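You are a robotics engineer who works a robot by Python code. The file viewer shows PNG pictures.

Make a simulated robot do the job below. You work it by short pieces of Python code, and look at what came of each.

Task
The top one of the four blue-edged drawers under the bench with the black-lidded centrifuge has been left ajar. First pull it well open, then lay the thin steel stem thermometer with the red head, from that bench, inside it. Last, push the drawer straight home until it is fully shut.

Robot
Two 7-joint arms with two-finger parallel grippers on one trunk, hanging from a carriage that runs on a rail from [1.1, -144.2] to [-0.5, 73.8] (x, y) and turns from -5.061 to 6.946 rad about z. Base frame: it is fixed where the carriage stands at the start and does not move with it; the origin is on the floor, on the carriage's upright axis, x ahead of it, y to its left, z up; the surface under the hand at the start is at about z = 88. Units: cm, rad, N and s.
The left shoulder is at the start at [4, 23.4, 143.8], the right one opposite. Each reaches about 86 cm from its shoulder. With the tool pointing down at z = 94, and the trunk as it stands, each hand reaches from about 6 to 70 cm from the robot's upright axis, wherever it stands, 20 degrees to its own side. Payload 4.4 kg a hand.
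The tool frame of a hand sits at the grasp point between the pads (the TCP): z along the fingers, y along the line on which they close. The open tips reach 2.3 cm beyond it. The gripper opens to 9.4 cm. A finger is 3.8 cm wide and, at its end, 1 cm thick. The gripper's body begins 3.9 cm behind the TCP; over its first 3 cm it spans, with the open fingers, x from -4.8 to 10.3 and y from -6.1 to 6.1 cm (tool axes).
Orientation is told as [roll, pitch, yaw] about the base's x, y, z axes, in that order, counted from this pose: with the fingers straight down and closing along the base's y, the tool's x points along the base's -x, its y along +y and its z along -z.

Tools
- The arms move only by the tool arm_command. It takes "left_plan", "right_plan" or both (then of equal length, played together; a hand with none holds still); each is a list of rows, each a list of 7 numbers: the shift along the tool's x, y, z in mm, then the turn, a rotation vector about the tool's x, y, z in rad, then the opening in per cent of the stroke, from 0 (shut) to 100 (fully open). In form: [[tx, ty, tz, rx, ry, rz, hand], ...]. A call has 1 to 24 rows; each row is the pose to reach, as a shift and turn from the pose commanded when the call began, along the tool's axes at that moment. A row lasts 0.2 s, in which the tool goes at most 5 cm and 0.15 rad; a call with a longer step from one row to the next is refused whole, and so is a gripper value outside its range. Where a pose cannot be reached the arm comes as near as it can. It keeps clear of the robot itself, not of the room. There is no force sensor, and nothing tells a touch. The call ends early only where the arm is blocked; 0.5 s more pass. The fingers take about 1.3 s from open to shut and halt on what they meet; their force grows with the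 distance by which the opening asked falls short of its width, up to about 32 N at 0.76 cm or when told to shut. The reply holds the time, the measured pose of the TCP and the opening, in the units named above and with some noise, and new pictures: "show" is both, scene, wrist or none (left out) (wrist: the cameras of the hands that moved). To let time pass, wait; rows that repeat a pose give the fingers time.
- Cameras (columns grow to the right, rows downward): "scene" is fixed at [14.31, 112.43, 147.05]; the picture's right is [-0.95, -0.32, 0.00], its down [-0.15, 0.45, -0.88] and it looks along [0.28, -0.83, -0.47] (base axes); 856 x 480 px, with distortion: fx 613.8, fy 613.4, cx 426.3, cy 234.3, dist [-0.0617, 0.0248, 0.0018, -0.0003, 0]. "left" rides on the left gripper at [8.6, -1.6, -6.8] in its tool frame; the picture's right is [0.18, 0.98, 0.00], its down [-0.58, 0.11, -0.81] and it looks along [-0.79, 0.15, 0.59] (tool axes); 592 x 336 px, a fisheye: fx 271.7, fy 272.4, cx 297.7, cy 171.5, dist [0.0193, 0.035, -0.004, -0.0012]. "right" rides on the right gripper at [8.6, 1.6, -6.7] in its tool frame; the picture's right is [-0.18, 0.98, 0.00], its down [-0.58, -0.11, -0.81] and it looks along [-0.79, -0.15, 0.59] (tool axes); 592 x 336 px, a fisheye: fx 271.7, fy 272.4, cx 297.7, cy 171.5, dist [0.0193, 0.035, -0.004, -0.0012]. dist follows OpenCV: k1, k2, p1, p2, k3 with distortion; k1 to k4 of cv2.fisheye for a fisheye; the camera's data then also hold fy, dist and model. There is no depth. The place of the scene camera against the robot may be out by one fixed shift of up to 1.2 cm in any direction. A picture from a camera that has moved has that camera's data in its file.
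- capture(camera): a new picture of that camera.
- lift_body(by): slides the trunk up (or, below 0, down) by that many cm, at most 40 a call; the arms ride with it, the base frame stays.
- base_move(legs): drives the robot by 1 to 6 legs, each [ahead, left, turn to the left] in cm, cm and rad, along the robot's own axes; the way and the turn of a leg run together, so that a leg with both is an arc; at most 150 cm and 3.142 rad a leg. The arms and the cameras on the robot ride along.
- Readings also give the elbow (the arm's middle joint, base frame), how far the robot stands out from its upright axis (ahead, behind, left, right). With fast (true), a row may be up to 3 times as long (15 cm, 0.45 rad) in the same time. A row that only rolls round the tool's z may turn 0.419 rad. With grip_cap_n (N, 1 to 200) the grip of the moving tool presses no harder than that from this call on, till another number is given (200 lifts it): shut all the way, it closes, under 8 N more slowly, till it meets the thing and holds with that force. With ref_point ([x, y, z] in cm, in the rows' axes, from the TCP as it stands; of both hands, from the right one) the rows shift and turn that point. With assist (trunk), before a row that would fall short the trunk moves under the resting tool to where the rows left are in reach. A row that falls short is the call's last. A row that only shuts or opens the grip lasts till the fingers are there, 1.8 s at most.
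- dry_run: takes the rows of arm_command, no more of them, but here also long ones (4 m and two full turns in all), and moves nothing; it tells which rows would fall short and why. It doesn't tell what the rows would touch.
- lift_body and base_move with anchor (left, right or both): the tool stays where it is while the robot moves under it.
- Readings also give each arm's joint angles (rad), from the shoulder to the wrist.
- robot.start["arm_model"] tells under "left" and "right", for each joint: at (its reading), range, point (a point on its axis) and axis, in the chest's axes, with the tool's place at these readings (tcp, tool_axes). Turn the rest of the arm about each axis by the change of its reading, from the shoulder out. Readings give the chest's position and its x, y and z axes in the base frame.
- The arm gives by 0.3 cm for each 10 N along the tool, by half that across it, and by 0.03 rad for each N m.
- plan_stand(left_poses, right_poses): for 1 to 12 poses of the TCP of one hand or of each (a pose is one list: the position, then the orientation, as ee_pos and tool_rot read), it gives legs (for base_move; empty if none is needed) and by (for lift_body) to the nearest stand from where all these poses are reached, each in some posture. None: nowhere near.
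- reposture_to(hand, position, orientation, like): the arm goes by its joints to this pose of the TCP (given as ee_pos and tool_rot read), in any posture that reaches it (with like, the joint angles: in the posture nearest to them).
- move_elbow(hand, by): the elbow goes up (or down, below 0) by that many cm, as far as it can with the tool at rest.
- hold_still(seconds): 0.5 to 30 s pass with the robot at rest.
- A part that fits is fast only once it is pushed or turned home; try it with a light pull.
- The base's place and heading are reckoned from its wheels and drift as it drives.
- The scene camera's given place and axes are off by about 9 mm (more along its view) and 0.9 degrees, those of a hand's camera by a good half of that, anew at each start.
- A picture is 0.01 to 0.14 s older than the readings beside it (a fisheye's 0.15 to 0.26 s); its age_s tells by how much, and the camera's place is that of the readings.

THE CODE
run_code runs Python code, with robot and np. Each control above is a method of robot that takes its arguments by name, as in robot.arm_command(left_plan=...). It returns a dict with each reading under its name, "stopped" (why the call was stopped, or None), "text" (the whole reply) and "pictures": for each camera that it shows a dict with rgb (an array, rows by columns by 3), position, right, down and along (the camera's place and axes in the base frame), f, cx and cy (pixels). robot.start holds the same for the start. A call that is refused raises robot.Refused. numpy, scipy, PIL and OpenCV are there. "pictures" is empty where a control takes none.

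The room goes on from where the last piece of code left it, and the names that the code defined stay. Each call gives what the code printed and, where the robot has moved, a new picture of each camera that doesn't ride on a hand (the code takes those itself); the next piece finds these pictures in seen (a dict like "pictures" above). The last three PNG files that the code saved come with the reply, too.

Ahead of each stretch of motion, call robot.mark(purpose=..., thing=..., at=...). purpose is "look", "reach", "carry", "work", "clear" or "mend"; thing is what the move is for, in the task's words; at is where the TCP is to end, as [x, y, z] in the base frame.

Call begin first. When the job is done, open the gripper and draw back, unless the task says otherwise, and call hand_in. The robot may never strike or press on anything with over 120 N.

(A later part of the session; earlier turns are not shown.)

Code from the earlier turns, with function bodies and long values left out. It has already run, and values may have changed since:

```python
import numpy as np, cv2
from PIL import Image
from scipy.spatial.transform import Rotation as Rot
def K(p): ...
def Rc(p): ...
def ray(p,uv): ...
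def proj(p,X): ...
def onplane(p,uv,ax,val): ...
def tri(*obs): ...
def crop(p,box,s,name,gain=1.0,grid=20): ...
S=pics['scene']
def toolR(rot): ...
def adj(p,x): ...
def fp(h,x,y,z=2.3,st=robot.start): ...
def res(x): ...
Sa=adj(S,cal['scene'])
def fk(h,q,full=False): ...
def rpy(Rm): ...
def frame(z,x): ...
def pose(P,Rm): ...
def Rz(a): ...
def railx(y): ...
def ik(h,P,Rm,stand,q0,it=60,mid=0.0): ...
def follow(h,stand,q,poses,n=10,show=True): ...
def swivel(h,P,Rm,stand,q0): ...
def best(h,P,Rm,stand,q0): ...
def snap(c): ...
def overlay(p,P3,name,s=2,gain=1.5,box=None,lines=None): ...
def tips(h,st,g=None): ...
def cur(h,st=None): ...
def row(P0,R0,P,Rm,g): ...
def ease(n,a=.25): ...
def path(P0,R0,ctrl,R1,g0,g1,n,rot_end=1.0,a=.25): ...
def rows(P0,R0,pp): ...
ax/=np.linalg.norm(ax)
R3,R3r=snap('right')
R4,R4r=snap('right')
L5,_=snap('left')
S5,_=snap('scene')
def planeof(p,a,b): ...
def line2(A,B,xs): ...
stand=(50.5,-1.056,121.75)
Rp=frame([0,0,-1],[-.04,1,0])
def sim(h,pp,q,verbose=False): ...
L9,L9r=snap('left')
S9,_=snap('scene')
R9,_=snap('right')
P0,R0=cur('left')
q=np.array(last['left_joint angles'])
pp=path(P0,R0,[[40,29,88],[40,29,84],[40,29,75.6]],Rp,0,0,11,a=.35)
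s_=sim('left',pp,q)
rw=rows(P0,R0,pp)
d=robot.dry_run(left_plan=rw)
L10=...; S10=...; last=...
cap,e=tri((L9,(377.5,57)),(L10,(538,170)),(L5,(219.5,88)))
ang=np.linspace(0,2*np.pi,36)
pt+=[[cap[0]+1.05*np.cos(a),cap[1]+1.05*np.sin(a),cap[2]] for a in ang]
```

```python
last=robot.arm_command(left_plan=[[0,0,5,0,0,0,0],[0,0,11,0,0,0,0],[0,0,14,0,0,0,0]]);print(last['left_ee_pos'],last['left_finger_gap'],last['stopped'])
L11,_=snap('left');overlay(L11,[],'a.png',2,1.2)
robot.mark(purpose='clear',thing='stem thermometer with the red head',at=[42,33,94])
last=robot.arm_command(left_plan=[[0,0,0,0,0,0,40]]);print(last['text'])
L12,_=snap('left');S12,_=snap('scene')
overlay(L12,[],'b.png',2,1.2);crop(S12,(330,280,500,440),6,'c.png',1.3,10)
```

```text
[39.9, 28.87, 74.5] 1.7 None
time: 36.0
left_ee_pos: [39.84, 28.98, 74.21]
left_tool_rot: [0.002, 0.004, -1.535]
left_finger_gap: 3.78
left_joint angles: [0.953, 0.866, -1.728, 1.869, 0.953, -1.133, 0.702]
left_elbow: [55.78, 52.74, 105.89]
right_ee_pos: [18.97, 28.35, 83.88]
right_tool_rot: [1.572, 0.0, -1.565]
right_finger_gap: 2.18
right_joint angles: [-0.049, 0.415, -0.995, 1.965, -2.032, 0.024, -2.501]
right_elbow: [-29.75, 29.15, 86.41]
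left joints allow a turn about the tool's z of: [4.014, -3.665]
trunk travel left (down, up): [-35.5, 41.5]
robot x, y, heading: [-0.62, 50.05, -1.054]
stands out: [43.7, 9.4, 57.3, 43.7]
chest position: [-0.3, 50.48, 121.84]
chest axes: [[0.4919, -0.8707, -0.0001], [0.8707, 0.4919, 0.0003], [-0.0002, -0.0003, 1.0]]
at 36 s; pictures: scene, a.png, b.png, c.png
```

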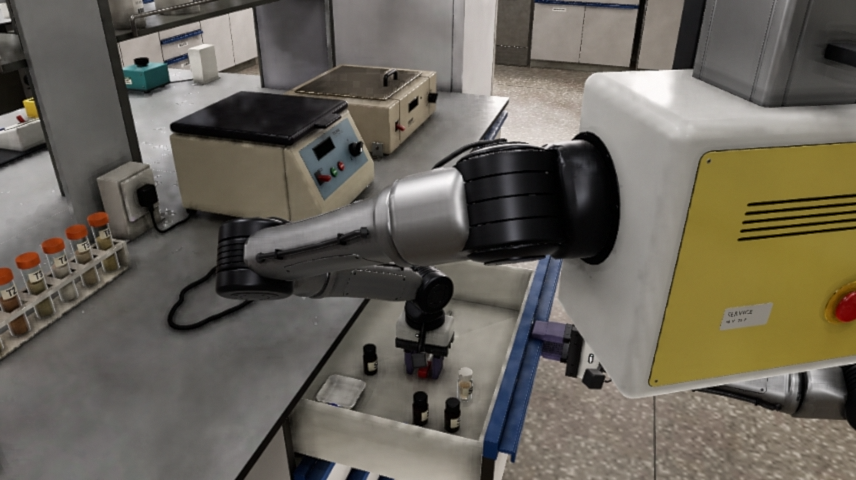

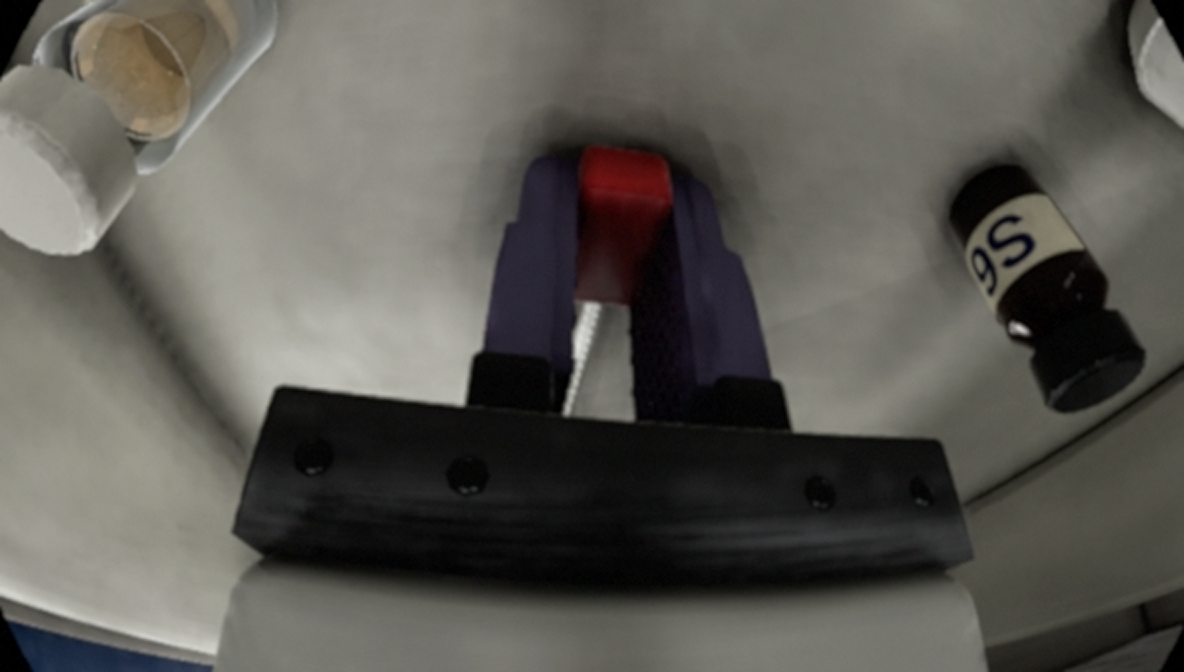

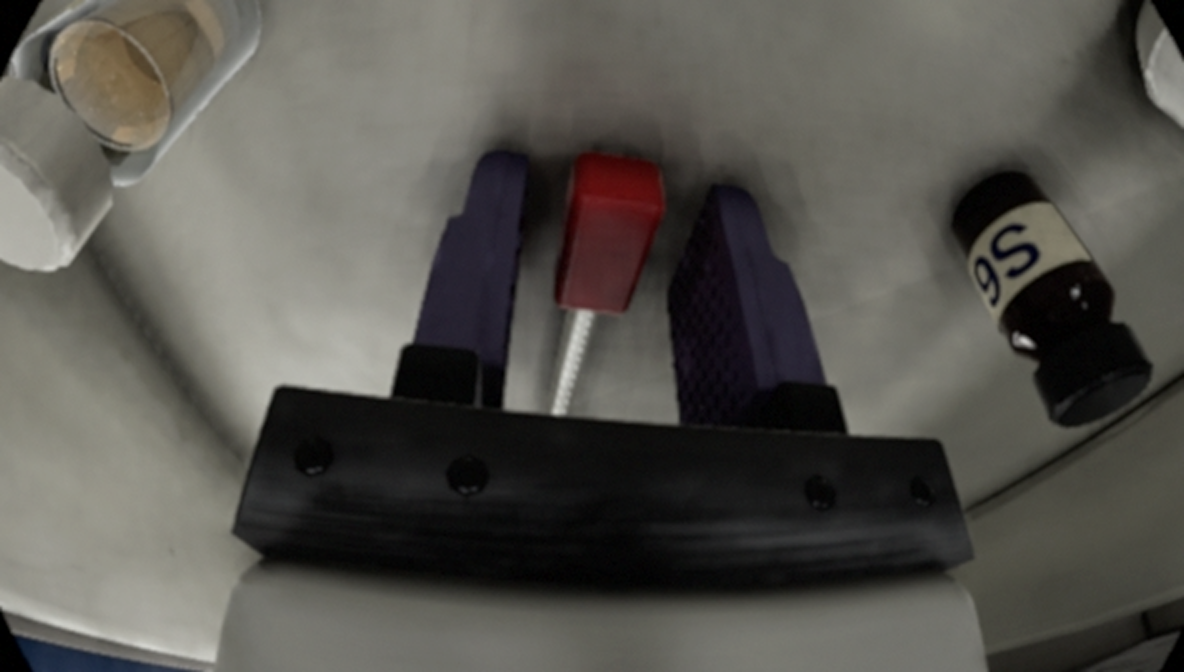

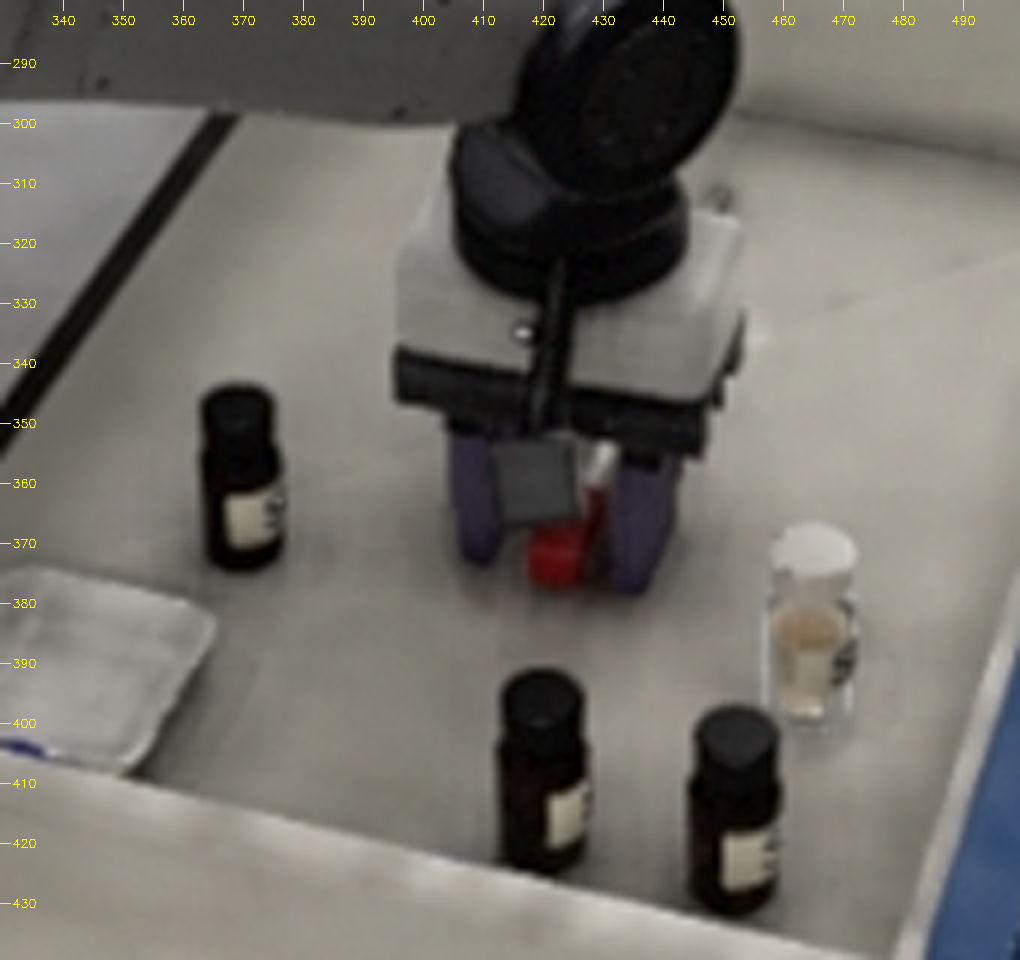

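```python
P0,R0=cur('left');q=np.array(last['left_joint angles'])
E=np.array([42,31,97.])
pp=path(P0,R0,[[39.85,29,86],[39.85,29,92],E],R0,40,40,10,a=.3)
pp=[(P,Rm,float(np.interp(P[2],[80,95],[40,100]))) for P,Rm,g in pp]
print(sim('left',pp,q));rw=rows(P0,R0,pp)
d=robot.dry_run(left_plan=rw);print(d['text'])
if 'every row' in d['text']:
    robot.mark(purpose='clear',thing='stem thermometer with the red head',at=[float(v) for v in E])
    last=robot.arm_command(left_plan=rw);print(last['text'])
    L13,L13r=snap('left');S13,_=snap('scene')
    overlay(L13,[],'a.png',2,1.2);crop(S13,(280,260,600,480),4,'b.png',1.3,20)
```

```text
(array([ 1.3 ,  1.12, -1.55,  2.28,  1.34, -1.49,  0.69]), np.float64(0.01), np.float64(0.23), array([ 59.3,  58.4, 116.8]))
rows 10 max step 3.32 0.0
every row is in reach
time: 38.5
left_ee_pos: [42.06, 30.88, 96.89]
left_tool_rot: [0.0, 0.003, -1.535]
left_finger_gap: 9.39
left_joint angles: [1.302, 1.122, -1.546, 2.279, 1.339, -1.482, 0.688]
left_elbow: [59.41, 58.48, 116.77]
right_ee_pos: [18.97, 28.36, 83.88]
right_tool_rot: [1.572, 0.0, -1.567]
right_finger_gap: 2.18
right_joint angles: [-0.054, 0.41, -0.986, 1.967, -2.025, 0.03, -2.512]
right_elbow: [-29.66, 29.41, 86.32]
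left joints allow a turn about the tool's z of: [3.665, -2.269]
trunk travel left (down, up): [-35.5, 41.5]
robot x, y, heading: [-0.62, 50.05, -1.054]
stands out: [43.0, 9.4, 62.5, 43.6]
chest position: [-0.44, 50.47, 121.89]
chest axes: [[0.4918, -0.8707, -0.0003], [0.8707, 0.4918, -0.0001], [0.0002, -0.0002, 1.0]]
at 38 s; pictures: scene, a.png, b.png
```

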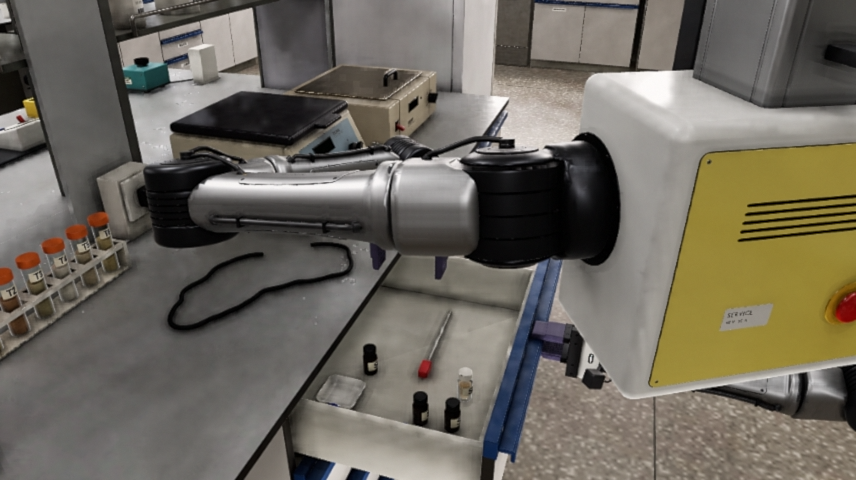

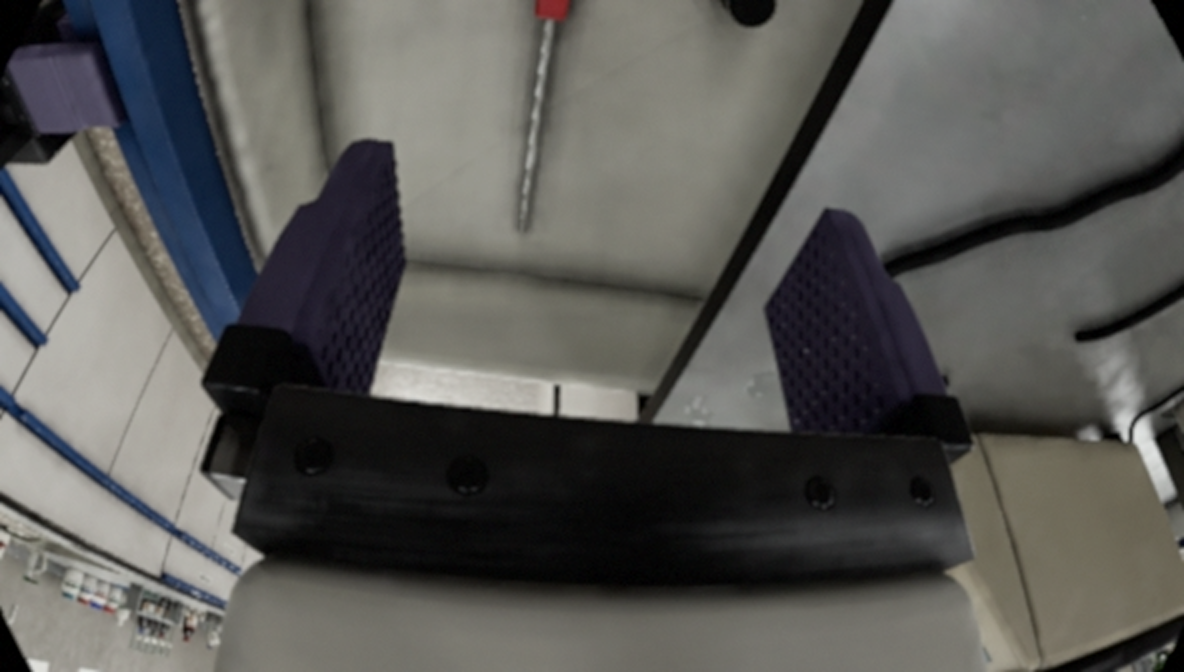

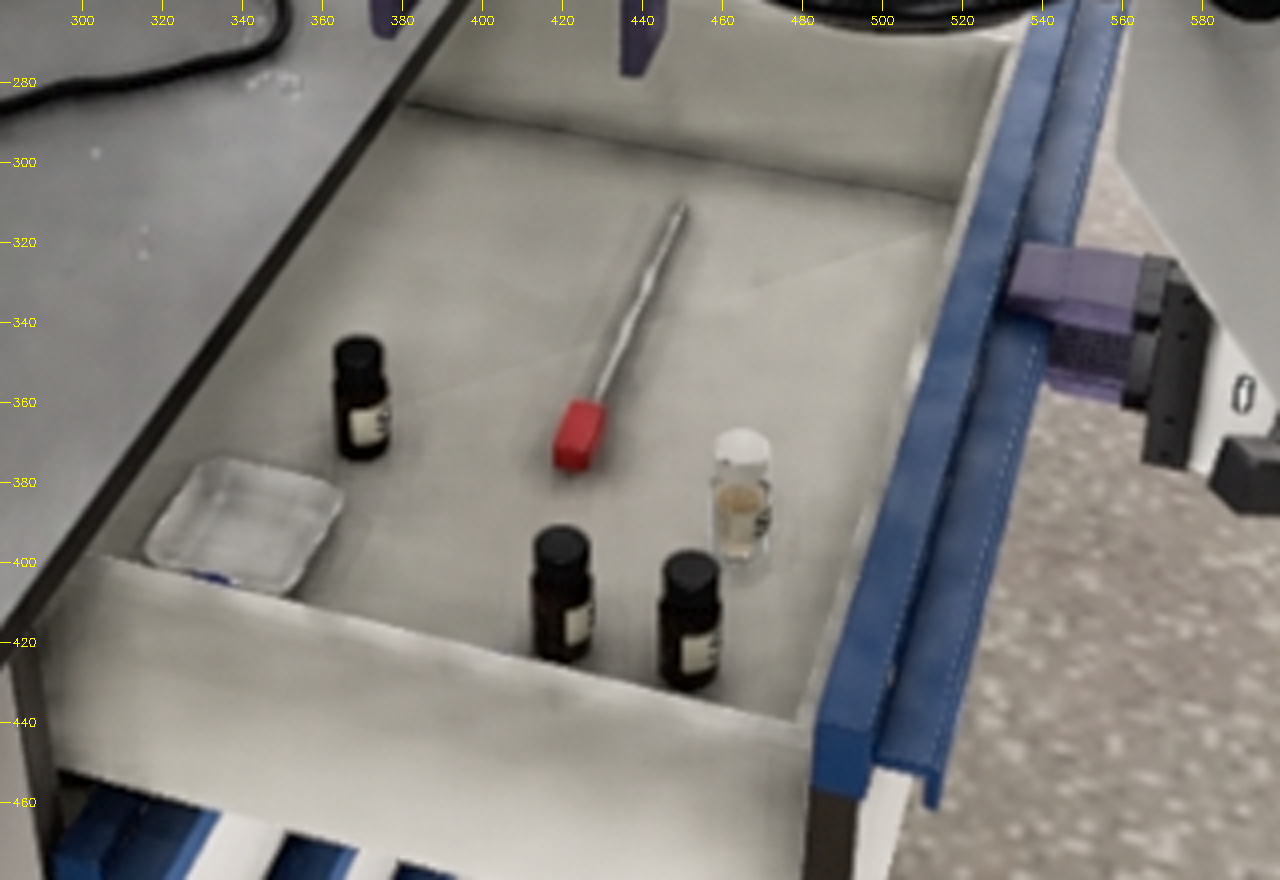

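```python
crop(R4,(310,0,410,180),6,'a.png',2.2,10)
crop(R3,(310,0,410,180),6,'b.png',2.2,10)
for uv in [(347,10),(349,50)]: print('underside',onplane(R4,uv,0,49.3))
for uv in [(384,10),(383.5,50)]: print('top',onplane(R4,uv,0,49.3))
for uv in [(343,10),(345,50)]: print('drawer top',onplane(R4,uv,0,47.45))
# finger profile in tool frame (near side x=+2.05)
st=dict(right_ee_pos=[44.78,28.45,83.92],right_tool_rot=[1.572,0,-1.565]);Pr,Rr=cur('right',st)
for uv in [(328,64.5),(345,63),(352,66),(356,76),(361,94),(369,96),(386,161),(331,100)]:
    o,d=ray(R4,uv);o=Rr.T@(o-Pr);d=Rr.T@d;print(uv,o+d*(2.05-o[0])/d[0])
```

```text
underside [49.3  31.58 86.41]
underside [49.3  29.64 86.36]
top [49.3  31.44 87.97]
top [49.3  29.47 87.96]
drawer top [47.45 32.32 86.07]
drawer top [47.45 30.7  86.01]
(328, 64.5) [2.05 1.37 2.08]
(345, 63) [2.05 2.   2.05]
(352, 66) [2.05 2.22 1.8 ]
(356, 76) [2.05 2.26 1.15]
(361, 94) [2.05 2.27 0.15]
(369, 96) [2.05 2.5  0.01]
(386, 161) [ 2.05  2.51 -2.54]
(331, 100) [2.05 1.31 0.01]
at 38 s; pictures: a.png, b.png
```

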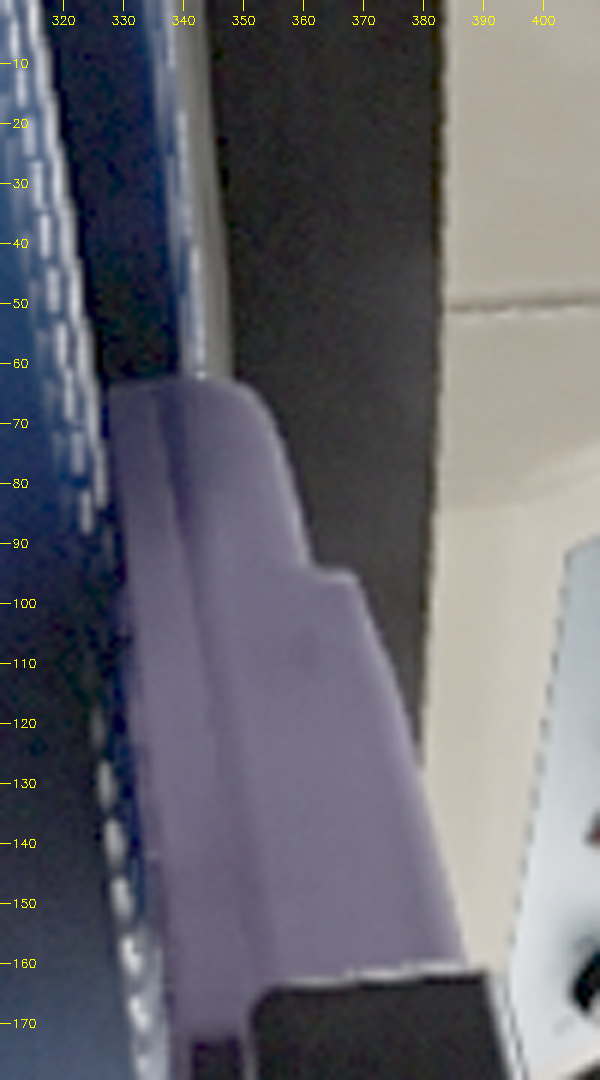

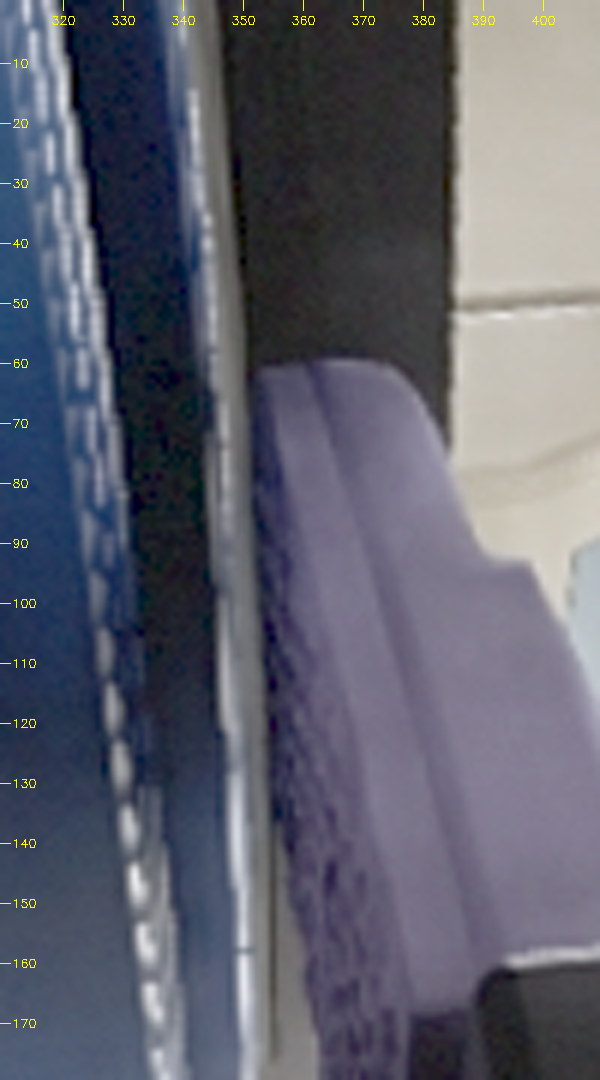

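```python
P0,R0=cur('right')
D=49.45-P0[0]
n=23
t=np.linspace(0,1,400);v=np.interp(t,[0,.22,.55,.82,1],[0.03,1,1,.16,.06]);s=np.cumsum(v);s/=s[-1]
ss=np.interp(np.arange(1,n+1)/n,t,s)*D
print(ss)
rw=[[0,0,0,0,0,0,100]]+[[0,float(min(1,(i+1)/3)*8),float(a*10),0,0,0,100] for i,a in enumerate(ss)]
d=robot.dry_run(right_plan=rw);print(d['text'])
if 'every row' in d['text']:
    robot.mark(purpose='work',thing='top blue-edged drawer',at=[49.1,28.5,84.7])
    last=robot.arm_command(right_plan=rw);print(last['text'])
    R14,_=snap('right');L14,_=snap('left');S14,_=snap('scene')
    overlay(R14,[],'a.png',2,1.3);overlay(L14,[],'b.png',2,1.3);crop(S14,(250,250,480,480),5,'c.png',1.5,20)
```

```text
[ 0.28  0.98  2.08  3.59  5.51  7.64  9.78 11.92 14.06 16.2  18.34 20.47 22.59 24.47 26.07 27.37 28.39 29.12 29.56 29.87 30.12 30.33 30.48]
right hand would fall short: row 15, 16, 17, 18, 19, 20, 21, 22, 23, 24 (row 15: the arm would meet the robot's body; short by 1.4 cm and 0.0 rad; another posture of the arm reaches the last pose; with assist the robot looks for a place from which the rows are in reach)
at 38 s; pictures: scene
```

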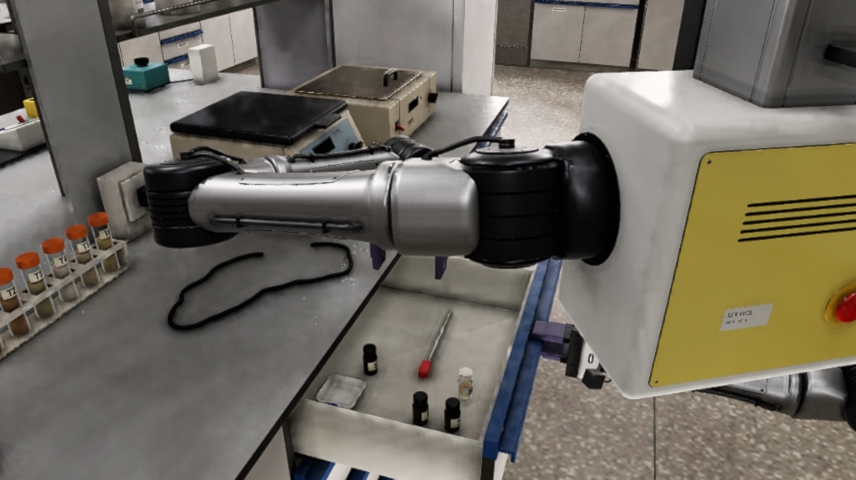

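```python
def mk(rise,g,side=0): return [[0,0,0,0,0,0,g]]+[[float(side*a/D),float(min(1,(i+1)/3)*rise),float(a*10),0,0,0,g] for i,a in enumerate(ss)]
for rise,g in [(0,0),(0,100),(8,0)]:
    print(rise,g,robot.dry_run(right_plan=mk(rise,g))['text'])
Pl,Rl=cur('left')
lp=[row(Pl,Rl,Pl+np.array([6,6,6])*min(1,(i+1)/8),Rl,100) for i in range(24)]
print('with left away',robot.dry_run(right_plan=mk(8,100),left_plan=lp)['text'])
q=np.array(last['right_joint angles'])
print(sim('right',[(P0+R0@np.array(r[:3])/10,R0,0) for r in mk(8,100)],q,True))
```

```text
0 0 every row is in reach
0 100 every row is in reach
8 0 right hand would fall short: row 15, 16, 17, 18, 19, 20, 21, 22, 23, 24 (row 15: the arm would meet the robot's body; short by 1.4 cm and 0.0 rad; another posture of the arm reaches the last pose; with assist the robot looks for a place from which the rows are in reach)
with left away right hand would fall short: row 15, 16, 17, 18, 19, 20, 21, 22, 23, 24 (row 15: the arm would meet the robot's body; short by 1.4 cm and 0.0 rad; another posture of the arm reaches the last pose; with assist the robot looks for a place from which the rows are in reach)
[18.97 28.36 83.88] [-0.06  0.41 -0.99  1.97 -2.03  0.03 -2.51] 0.0 [-30.  30.  86.]
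[19.25 28.36 84.15] [-0.07  0.4  -0.97  1.97 -2.03  0.05 -2.52] 0.02 [-30.  30.  86.]
[19.94 28.36 84.41] [-0.08  0.37 -0.94  1.97 -2.05  0.09 -2.52] 0.0 [-29.  31.  86.]
[21.05 28.37 84.68] [-0.08  0.32 -0.92  1.95 -2.06  0.12 -2.52] 0.0 [-28.  32.  85.]
[22.56 28.37 84.68] [-0.08  0.28 -0.91  1.92 -2.08  0.14 -2.52] 0.0 [-26.  32.  85.]
[24.48 28.38 84.69] [-0.06  0.23 -0.9   1.88 -2.09  0.16 -2.52] 0.0 [-24.  33.  85.]
[26.61 28.39 84.69] [-0.04  0.17 -0.9   1.83 -2.11  0.18 -2.52] 0.0 [-22.  33.  84.]
[28.75 28.4  84.69] [-0.02  0.12 -0.9   1.78 -2.12  0.19 -2.52] 0.0 [-20.  33.  84.]
[30.89 28.41 84.69] [ 0.01  0.07 -0.9   1.72 -2.13  0.19 -2.53] 0.0 [-18.  33.  84.]
[33.03 28.41 84.7 ] [ 0.04  0.02 -0.91  1.66 -2.13  0.18 -2.53] 0.0 [-16.  33.  84.]
[35.17 28.42 84.7 ] [ 0.08 -0.02 -0.92  1.6  -2.12  0.17 -2.53] 0.0 [-13.  33.  85.]
[37.3  28.43 84.7 ] [ 0.12 -0.07 -0.93  1.53 -2.11  0.15 -2.54] 0.0 [-11.  32.  85.]
[39.44 28.44 84.7 ] [ 0.17 -0.1  -0.95  1.46 -2.09  0.12 -2.54] 0.0 [-9. 32. 86.]
[41.56 28.45 84.71] [ 0.22 -0.14 -0.99  1.38 -2.06  0.08 -2.54] 0.01 [-7. 31. 86.]
[43.44 28.45 84.71] [ 0.28 -0.17 -1.03  1.31 -2.03  0.03 -2.53] 0.01 [-5. 30. 87.]
[45.04 28.46 84.71] [ 0.34 -0.19 -1.08  1.24 -2.   -0.02 -2.5 ] 0.01 [-4. 29. 88.]
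[46.34 28.46 84.71] [ 0.39 -0.21 -1.12  1.18 -1.97 -0.06 -2.47] 0.01 [-2. 28. 89.]
[47.36 28.47 84.71] [ 0.43 -0.22 -1.17  1.13 -1.96 -0.1  -2.44] 0.0 [-1. 27. 90.]
[48.09 28.47 84.72] [ 0.47 -0.24 -1.2   1.09 -1.95 -0.13 -2.41] 0.0 [-0. 26. 90.]
[48.53 28.47 84.72] [ 0.48 -0.25 -1.22  1.07 -1.95 -0.14 -2.38] 0.0 [ 0. 26. 91.]
[48.84 28.47 84.72] [ 0.5  -0.25 -1.23  1.05 -1.95 -0.15 -2.37] 0.01 [ 1. 26. 91.]
[49.09 28.47 84.72] [ 0.51 -0.26 -1.24  1.04 -1.95 -0.16 -2.36] 0.01 [ 1. 26. 91.]
[49.3  28.48 84.72] [ 0.51 -0.26 -1.25  1.03 -1.95 -0.17 -2.35] 0.01 [ 1. 26. 91.]
[49.45 28.48 84.72] [ 0.52 -0.27 -1.25  1.02 -1.95 -0.17 -2.34] 0.01 [ 1. 26. 92.]
(array([ 0.52, -0.27, -1.25,  1.02, -1.95, -0.17, -2.34]), np.float64(0.02), np.float64(0.14), array([ 1.4, 25.7, 91.6]))
at 38 s; pictures: scene
```

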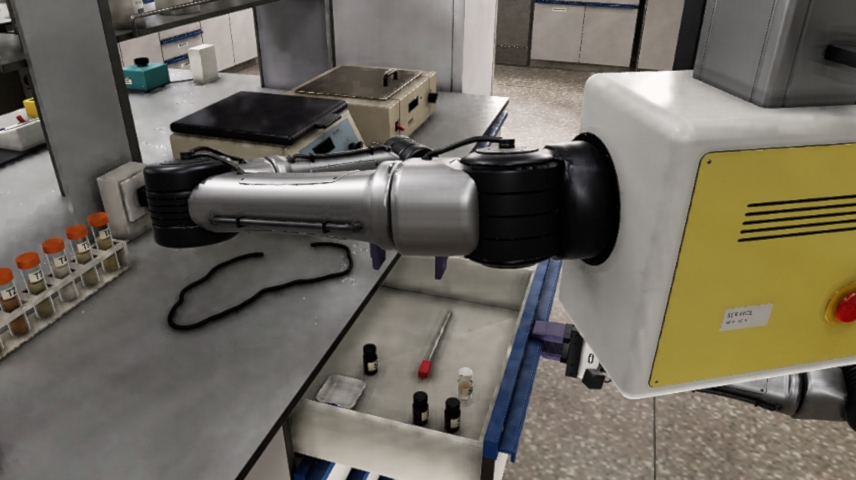

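```python
def mk2(rise,yaw,pit,g=100):
    out=[[0,0,0,0,0,0,g]]
    for i,a in enumerate(ss):
        f=min(1,(i+1)/4)
        out.append([0,float(f*rise),float(a*10),float(f*pit),float(f*yaw),0,g])
    return out
q=np.array(last['right_joint angles'])
for rise,yaw,pit in [(3,0,0),(5,0,0),(5,.06,0),(8,.06,0),(5,.12,0),(8,.12,0),(12,.12,0),(5,0,-.04),(8,0,-.05),(8,.06,-.04)]:
    rw=mk2(rise,yaw,pit)
    pp=[(P0+R0@np.array(r[:3])/10,R0@Rot.from_rotvec(r[3:6]).as_matrix(),0) for r in rw]
    print(rise,yaw,pit,robot.dry_run(right_plan=rw)['text'][:60],sim('right',pp[:14],q)[3],sim('right',pp,q))
```

```text
3 0 0 right hand would fall short: row 15, 16, 17, 18, 19, 20, 21, [-7.2 29.9 86.4] (array([ 0.54, -0.27, -1.29,  1.  , -1.95, -0.2 , -2.3 ]), np.float64(0.02), np.float64(0.14), array([ 1.6, 25.3, 91.8]))
5 0 0 right hand would fall short: row 15, 16, 17, 18, 19, 20, 21, [-7.2 30.3 86.4] (array([ 0.53, -0.27, -1.27,  1.  , -1.95, -0.19, -2.31]), np.float64(0.02), np.float64(0.14), array([ 1.5, 25.5, 91.7]))
5 0.06 0 every row is in reach [-7.2 26.5 87.1] (array([ 0.63, -0.24, -1.42,  0.99, -1.91, -0.24, -2.19]), np.float64(0.02), np.float64(0.16), array([ 2.1, 22.7, 93.2]))
8 0.06 0 every row is in reach [-7.2 27.1 87. ] (array([ 0.62, -0.24, -1.4 ,  1.01, -1.9 , -0.23, -2.21]), np.float64(0.02), np.float64(0.16), array([ 2. , 22.8, 93.1]))
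5 0.12 0 every row is in reach [-6.6 22.  88.8] (array([ 0.72, -0.23, -1.55,  0.98, -1.9 , -0.29, -2.04]), np.float64(0.02), np.float64(0.17), array([ 3. , 20.6, 94.9]))
8 0.12 0 every row is in reach [-6.8 22.5 88.6] (array([ 0.72, -0.23, -1.54,  0.99, -1.89, -0.28, -2.06]), np.float64(0.02), np.float64(0.17), array([ 2.9, 20.5, 94.9]))
12 0.12 0 every row is in reach [-6.9 23.2 88.2] (array([ 0.72, -0.22, -1.53,  1.01, -1.87, -0.27, -2.09]), np.float64(0.02), np.float64(0.18), array([ 2.7, 20.5, 94.8]))
5 0 -0.04 every row is in reach [-7.1 27.1 87. ] (array([ 0.57, -0.26, -1.35,  0.98, -1.98, -0.28, -2.21]), np.float64(0.02), np.float64(0.14), array([ 1.9, 24.6, 92.3]))
8 0 -0.05 every row is in reach [-7.1 26.8 87.1] (array([ 0.57, -0.26, -1.35,  0.98, -1.99, -0.29, -2.2 ]), np.float64(0.01), np.float64(0.14), array([ 1.9, 24.5, 92.4]))
8 0.06 -0.04 every row is in reach [-6.9 23.9 88. ] (array([ 0.65, -0.24, -1.45,  0.98, -1.96, -0.3 , -2.11]), np.float64(0.02), np.float64(0.16), array([ 2.4, 22.4, 93.6]))
at 38 s; pictures: scene
```

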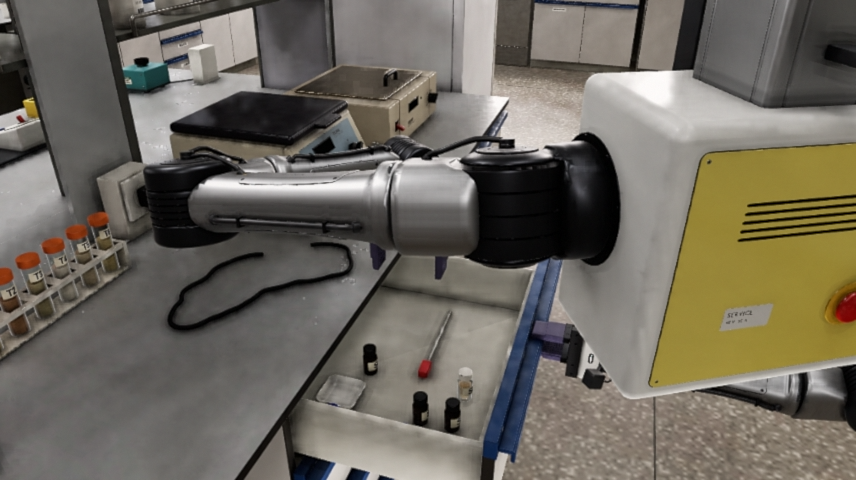

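```python
ss=ss*(49.3-P0[0])/ss[-1]
rw=mk2(7,.07,-.02)
d=robot.dry_run(right_plan=rw);print(d['text'])
if 'every row' in d['text']:
    robot.mark(purpose='work',thing='top blue-edged drawer',at=[48.9,28.5,84.6])
    last=robot.arm_command(right_plan=rw);print(last['text'])
    R14,_=snap('right');L14,_=snap('left');S14,_=snap('scene')
    overlay(R14,[],'a.png',2,1.3);overlay(L14,[],'b.png',2,1.3);crop(S14,(250,250,480,480),5,'c.png',1.5,20)
```

```text
every row is in reach
time: 44.7
left_ee_pos: [42.04, 30.85, 96.87]
left_tool_rot: [0.0, 0.003, -1.535]
left_finger_gap: 9.39
left_joint angles: [1.3, 1.122, -1.546, 2.279, 1.339, -1.482, 0.688]
left_elbow: [59.27, 58.31, 116.72]
right_ee_pos: [49.07, 28.19, 84.78]
right_tool_rot: [1.587, 0.002, -1.496]
right_finger_gap: 9.35
right_joint angles: [0.646, -0.229, -1.44, 1.005, -1.934, -0.26, -2.14]
right_elbow: [2.12, 22.24, 93.48]
right joints allow a turn about the tool's z of: [5.236, -1.047]
trunk travel left (down, up): [-35.5, 41.5]
robot x, y, heading: [-0.62, 50.05, -1.054]
stands out: [46.4, 9.4, 62.4, 30.4]
chest position: [-0.45, 50.46, 121.9]
chest axes: [[0.4919, -0.8706, -0.0002], [0.8706, 0.4919, -0.0003], [0.0004, 0.0, 1.0]]
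at 45 s; pictures: scene, a.png, b.png, c.png
```

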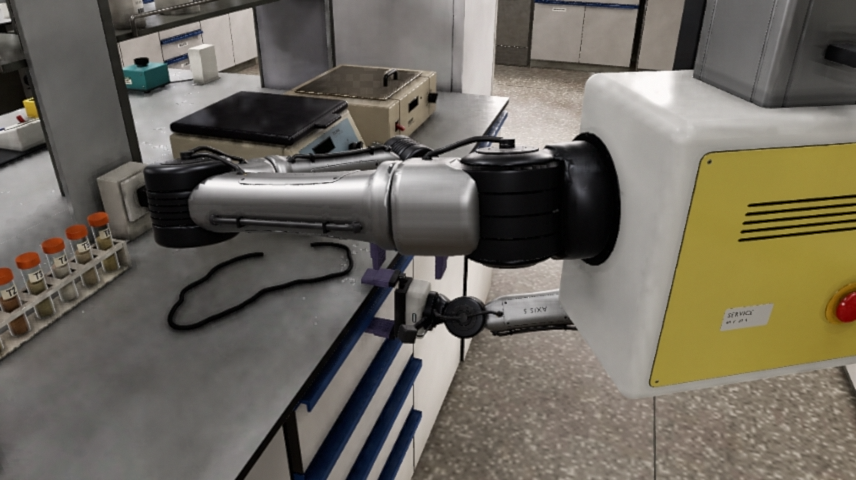

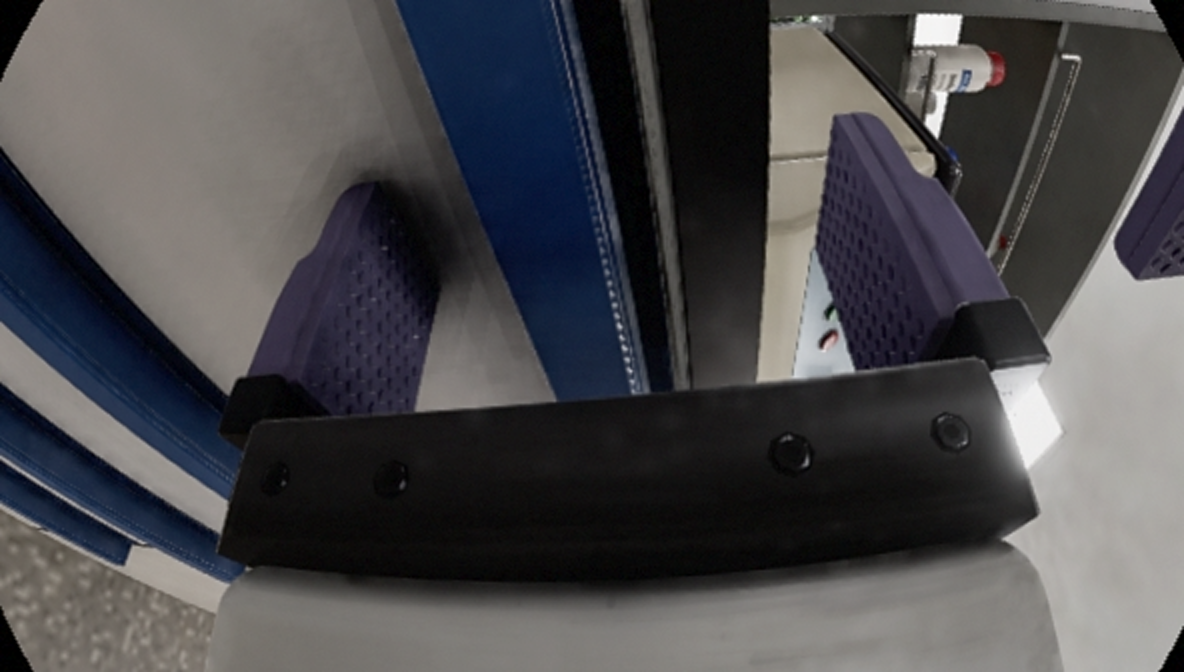

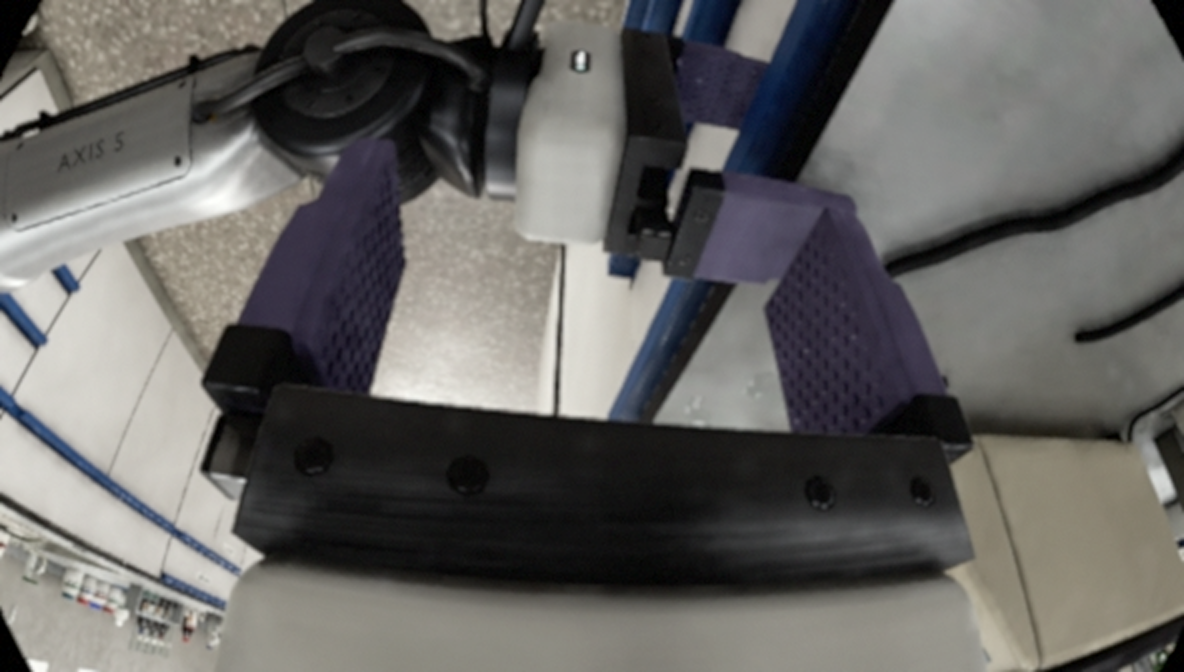

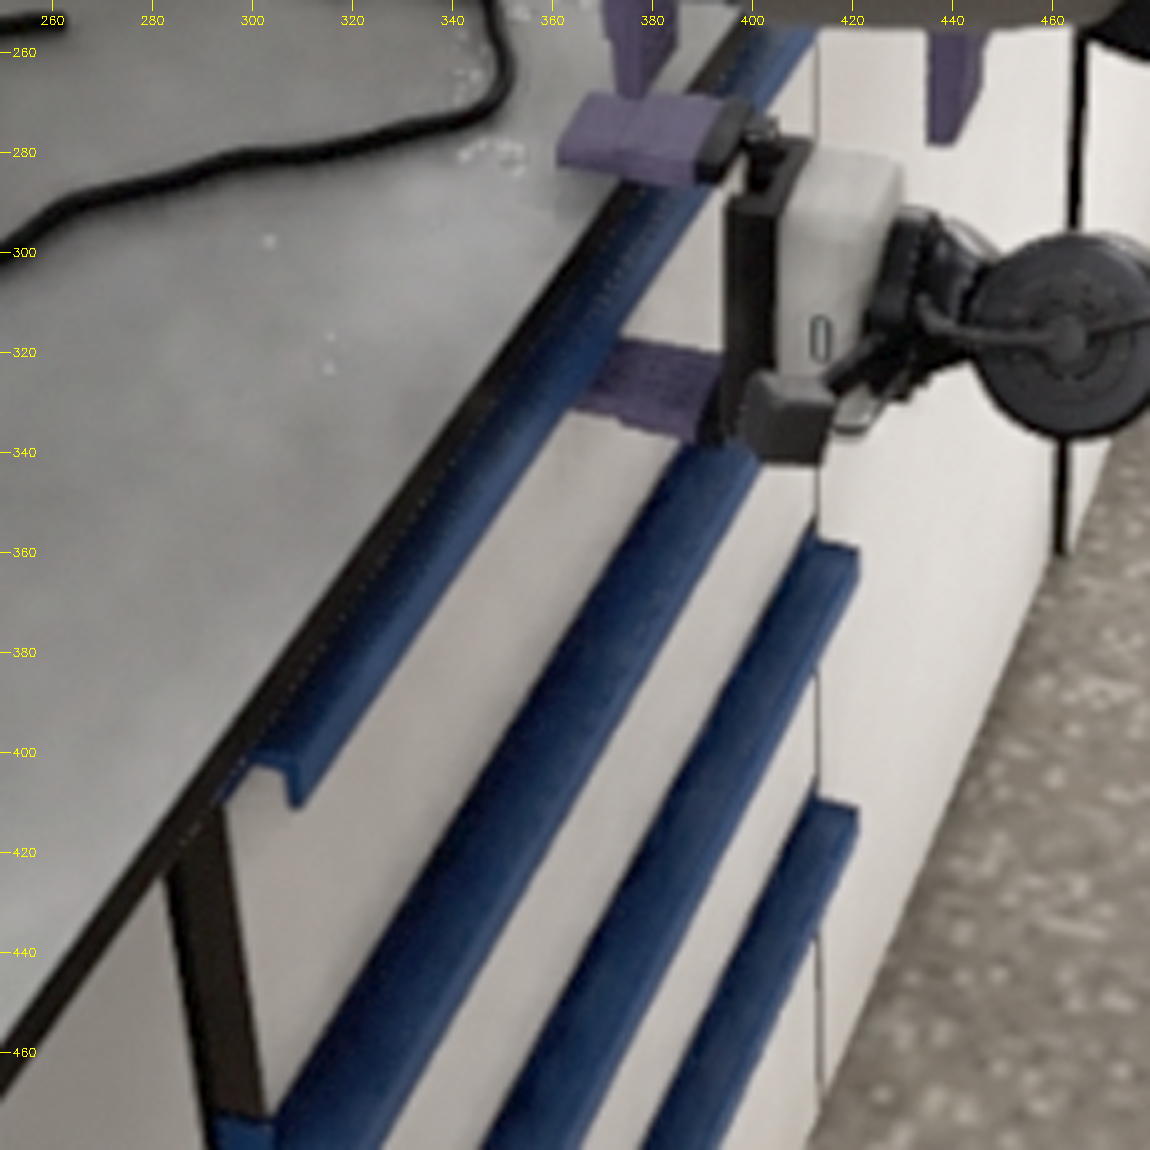

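```python
ims=[]
for k in range(4): ims.append(robot.capture(camera='scene')['pictures']['scene']['rgb'].astype(float))
Sm=dict(S14);Sm['rgb']=np.mean(ims,0).astype(np.uint8)
crop(Sm,(270,385,335,480),11,'a.png',2.2,10)
crop(Sa,(270,385,335,480),11,'b.png',2.2,10)
print('lip tip now',onplane(Sa,(309,411.3),1,54.65),'before',onplane(Sa,(334,417.5),1,54.65))
# lip front-bottom edges of the four handles, right camera
crop(R14,(0,60,150,310),4,'c.png',1.8,20)
```

```text
lip tip now [49.08 54.65 82.47] before [45.09 54.65 82.53]
at 45 s; pictures: a.png, b.png, c.png
```

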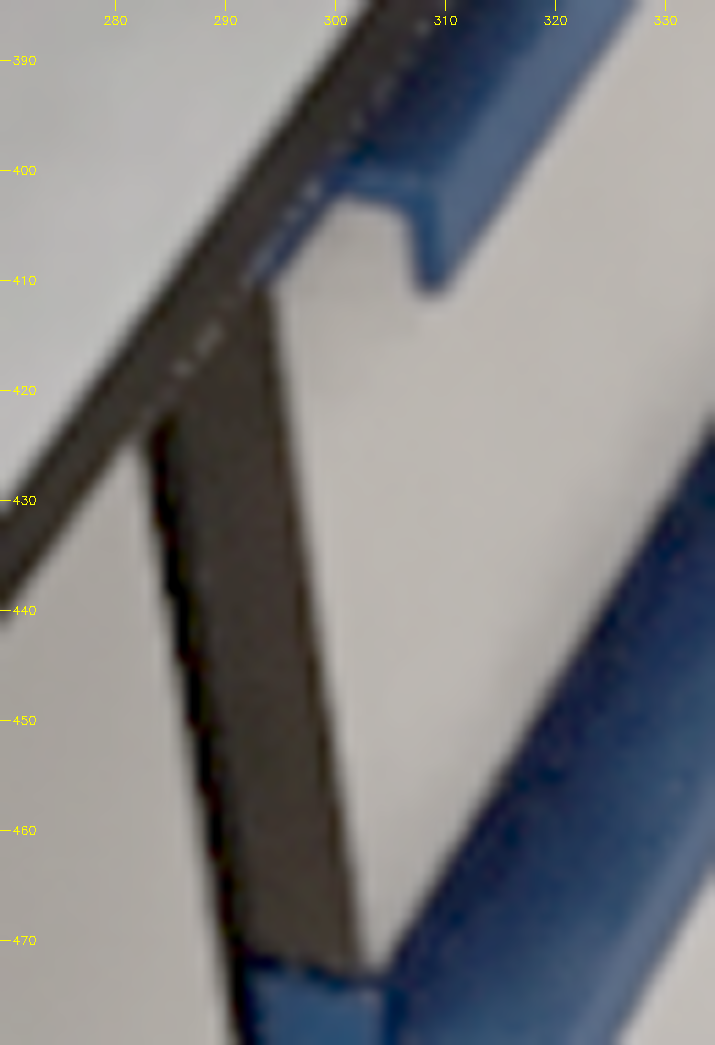

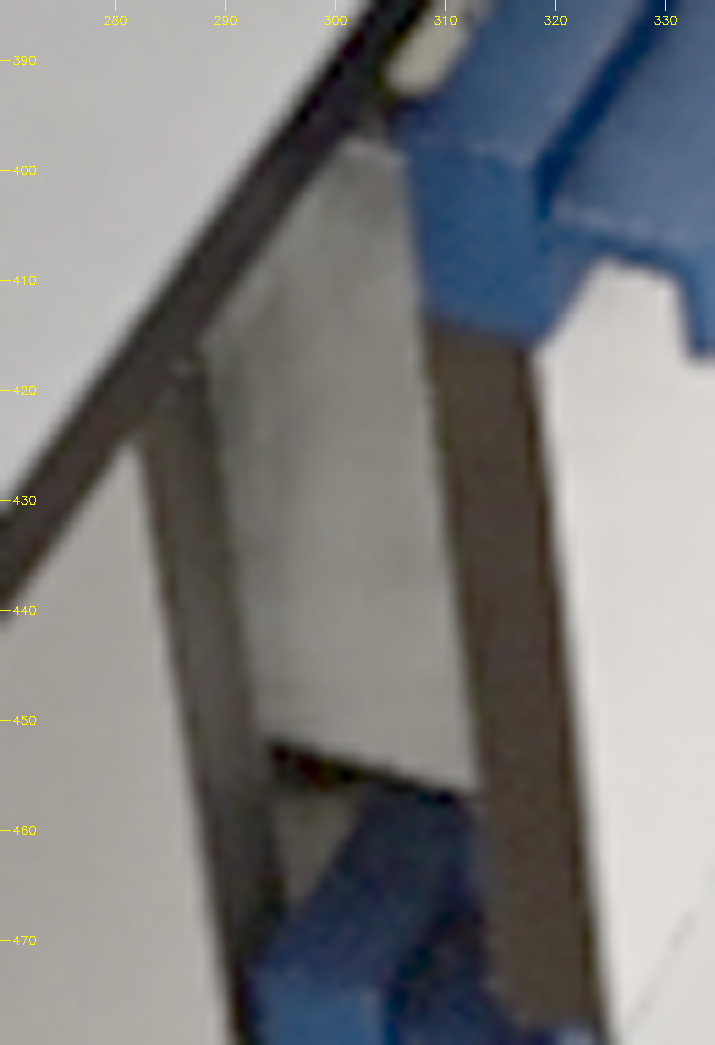

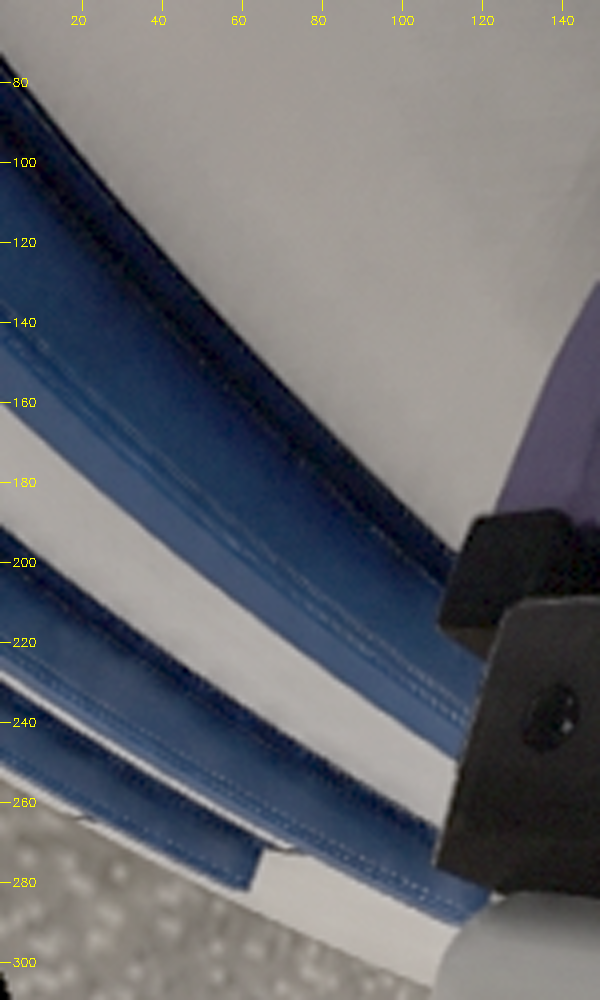

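```python
P0,R0=cur('right')
E=P0-ax*14
pp=path(P0,R0,[E],R0,100,100,8,a=.35);rw=rows(P0,R0,pp)
d=robot.dry_run(right_plan=rw);print(d['text'])
if 'every row' in d['text']:
    robot.mark(purpose='clear',thing='top blue-edged drawer',at=[float(v) for v in E])
    last=robot.arm_command(right_plan=rw);print(last['text'])
    ims=[robot.capture(camera='scene')['pictures']['scene']['rgb'].astype(float) for k in range(4)]
    Sn=dict(S14);Sn['rgb']=np.mean(ims,0).astype(np.uint8)
    crop(Sn,(270,385,335,480),11,'a.png',2.2,10)
    L15,_=snap('left');overlay(L15,[],'b.png',2,1.3)
    df=np.abs(Sn['rgb'].astype(float)-S['rgb'].astype(float)).max(2)
    Image.fromarray(cv2.resize(np.clip(df*3,0,255).astype(np.uint8),None,fx=1.5,fy=1.5)).save('c.png')
```

```text
rows 8 max step 2.69 0.0
every row is in reach
time: 47.0
left_ee_pos: [42.08, 30.85, 96.89]
left_tool_rot: [0.0, 0.003, -1.535]
left_finger_gap: 9.39
left_joint angles: [1.3, 1.122, -1.546, 2.279, 1.339, -1.482, 0.688]
left_elbow: [59.27, 58.31, 116.72]
right_ee_pos: [35.23, 28.23, 84.83]
right_tool_rot: [1.594, -0.002, -1.495]
right_finger_gap: 9.36
right_joint angles: [0.234, 0.065, -1.086, 1.576, -1.97, 0.061, -2.503]
right_elbow: [-13.28, 27.0, 85.56]
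right joints allow a turn about the tool's z of: [1.92, -1.396]
trunk travel left (down, up): [-35.5, 41.5]
robot x, y, heading: [-0.62, 50.05, -1.054]
stands out: [43.0, 9.4, 62.5, 30.7]
chest position: [-0.42, 50.45, 121.9]
chest axes: [[0.4919, -0.8707, 0.0], [0.8707, 0.4919, -0.0001], [0.0, 0.0, 1.0]]
at 47 s; pictures: scene, a.png, b.png, c.png
```

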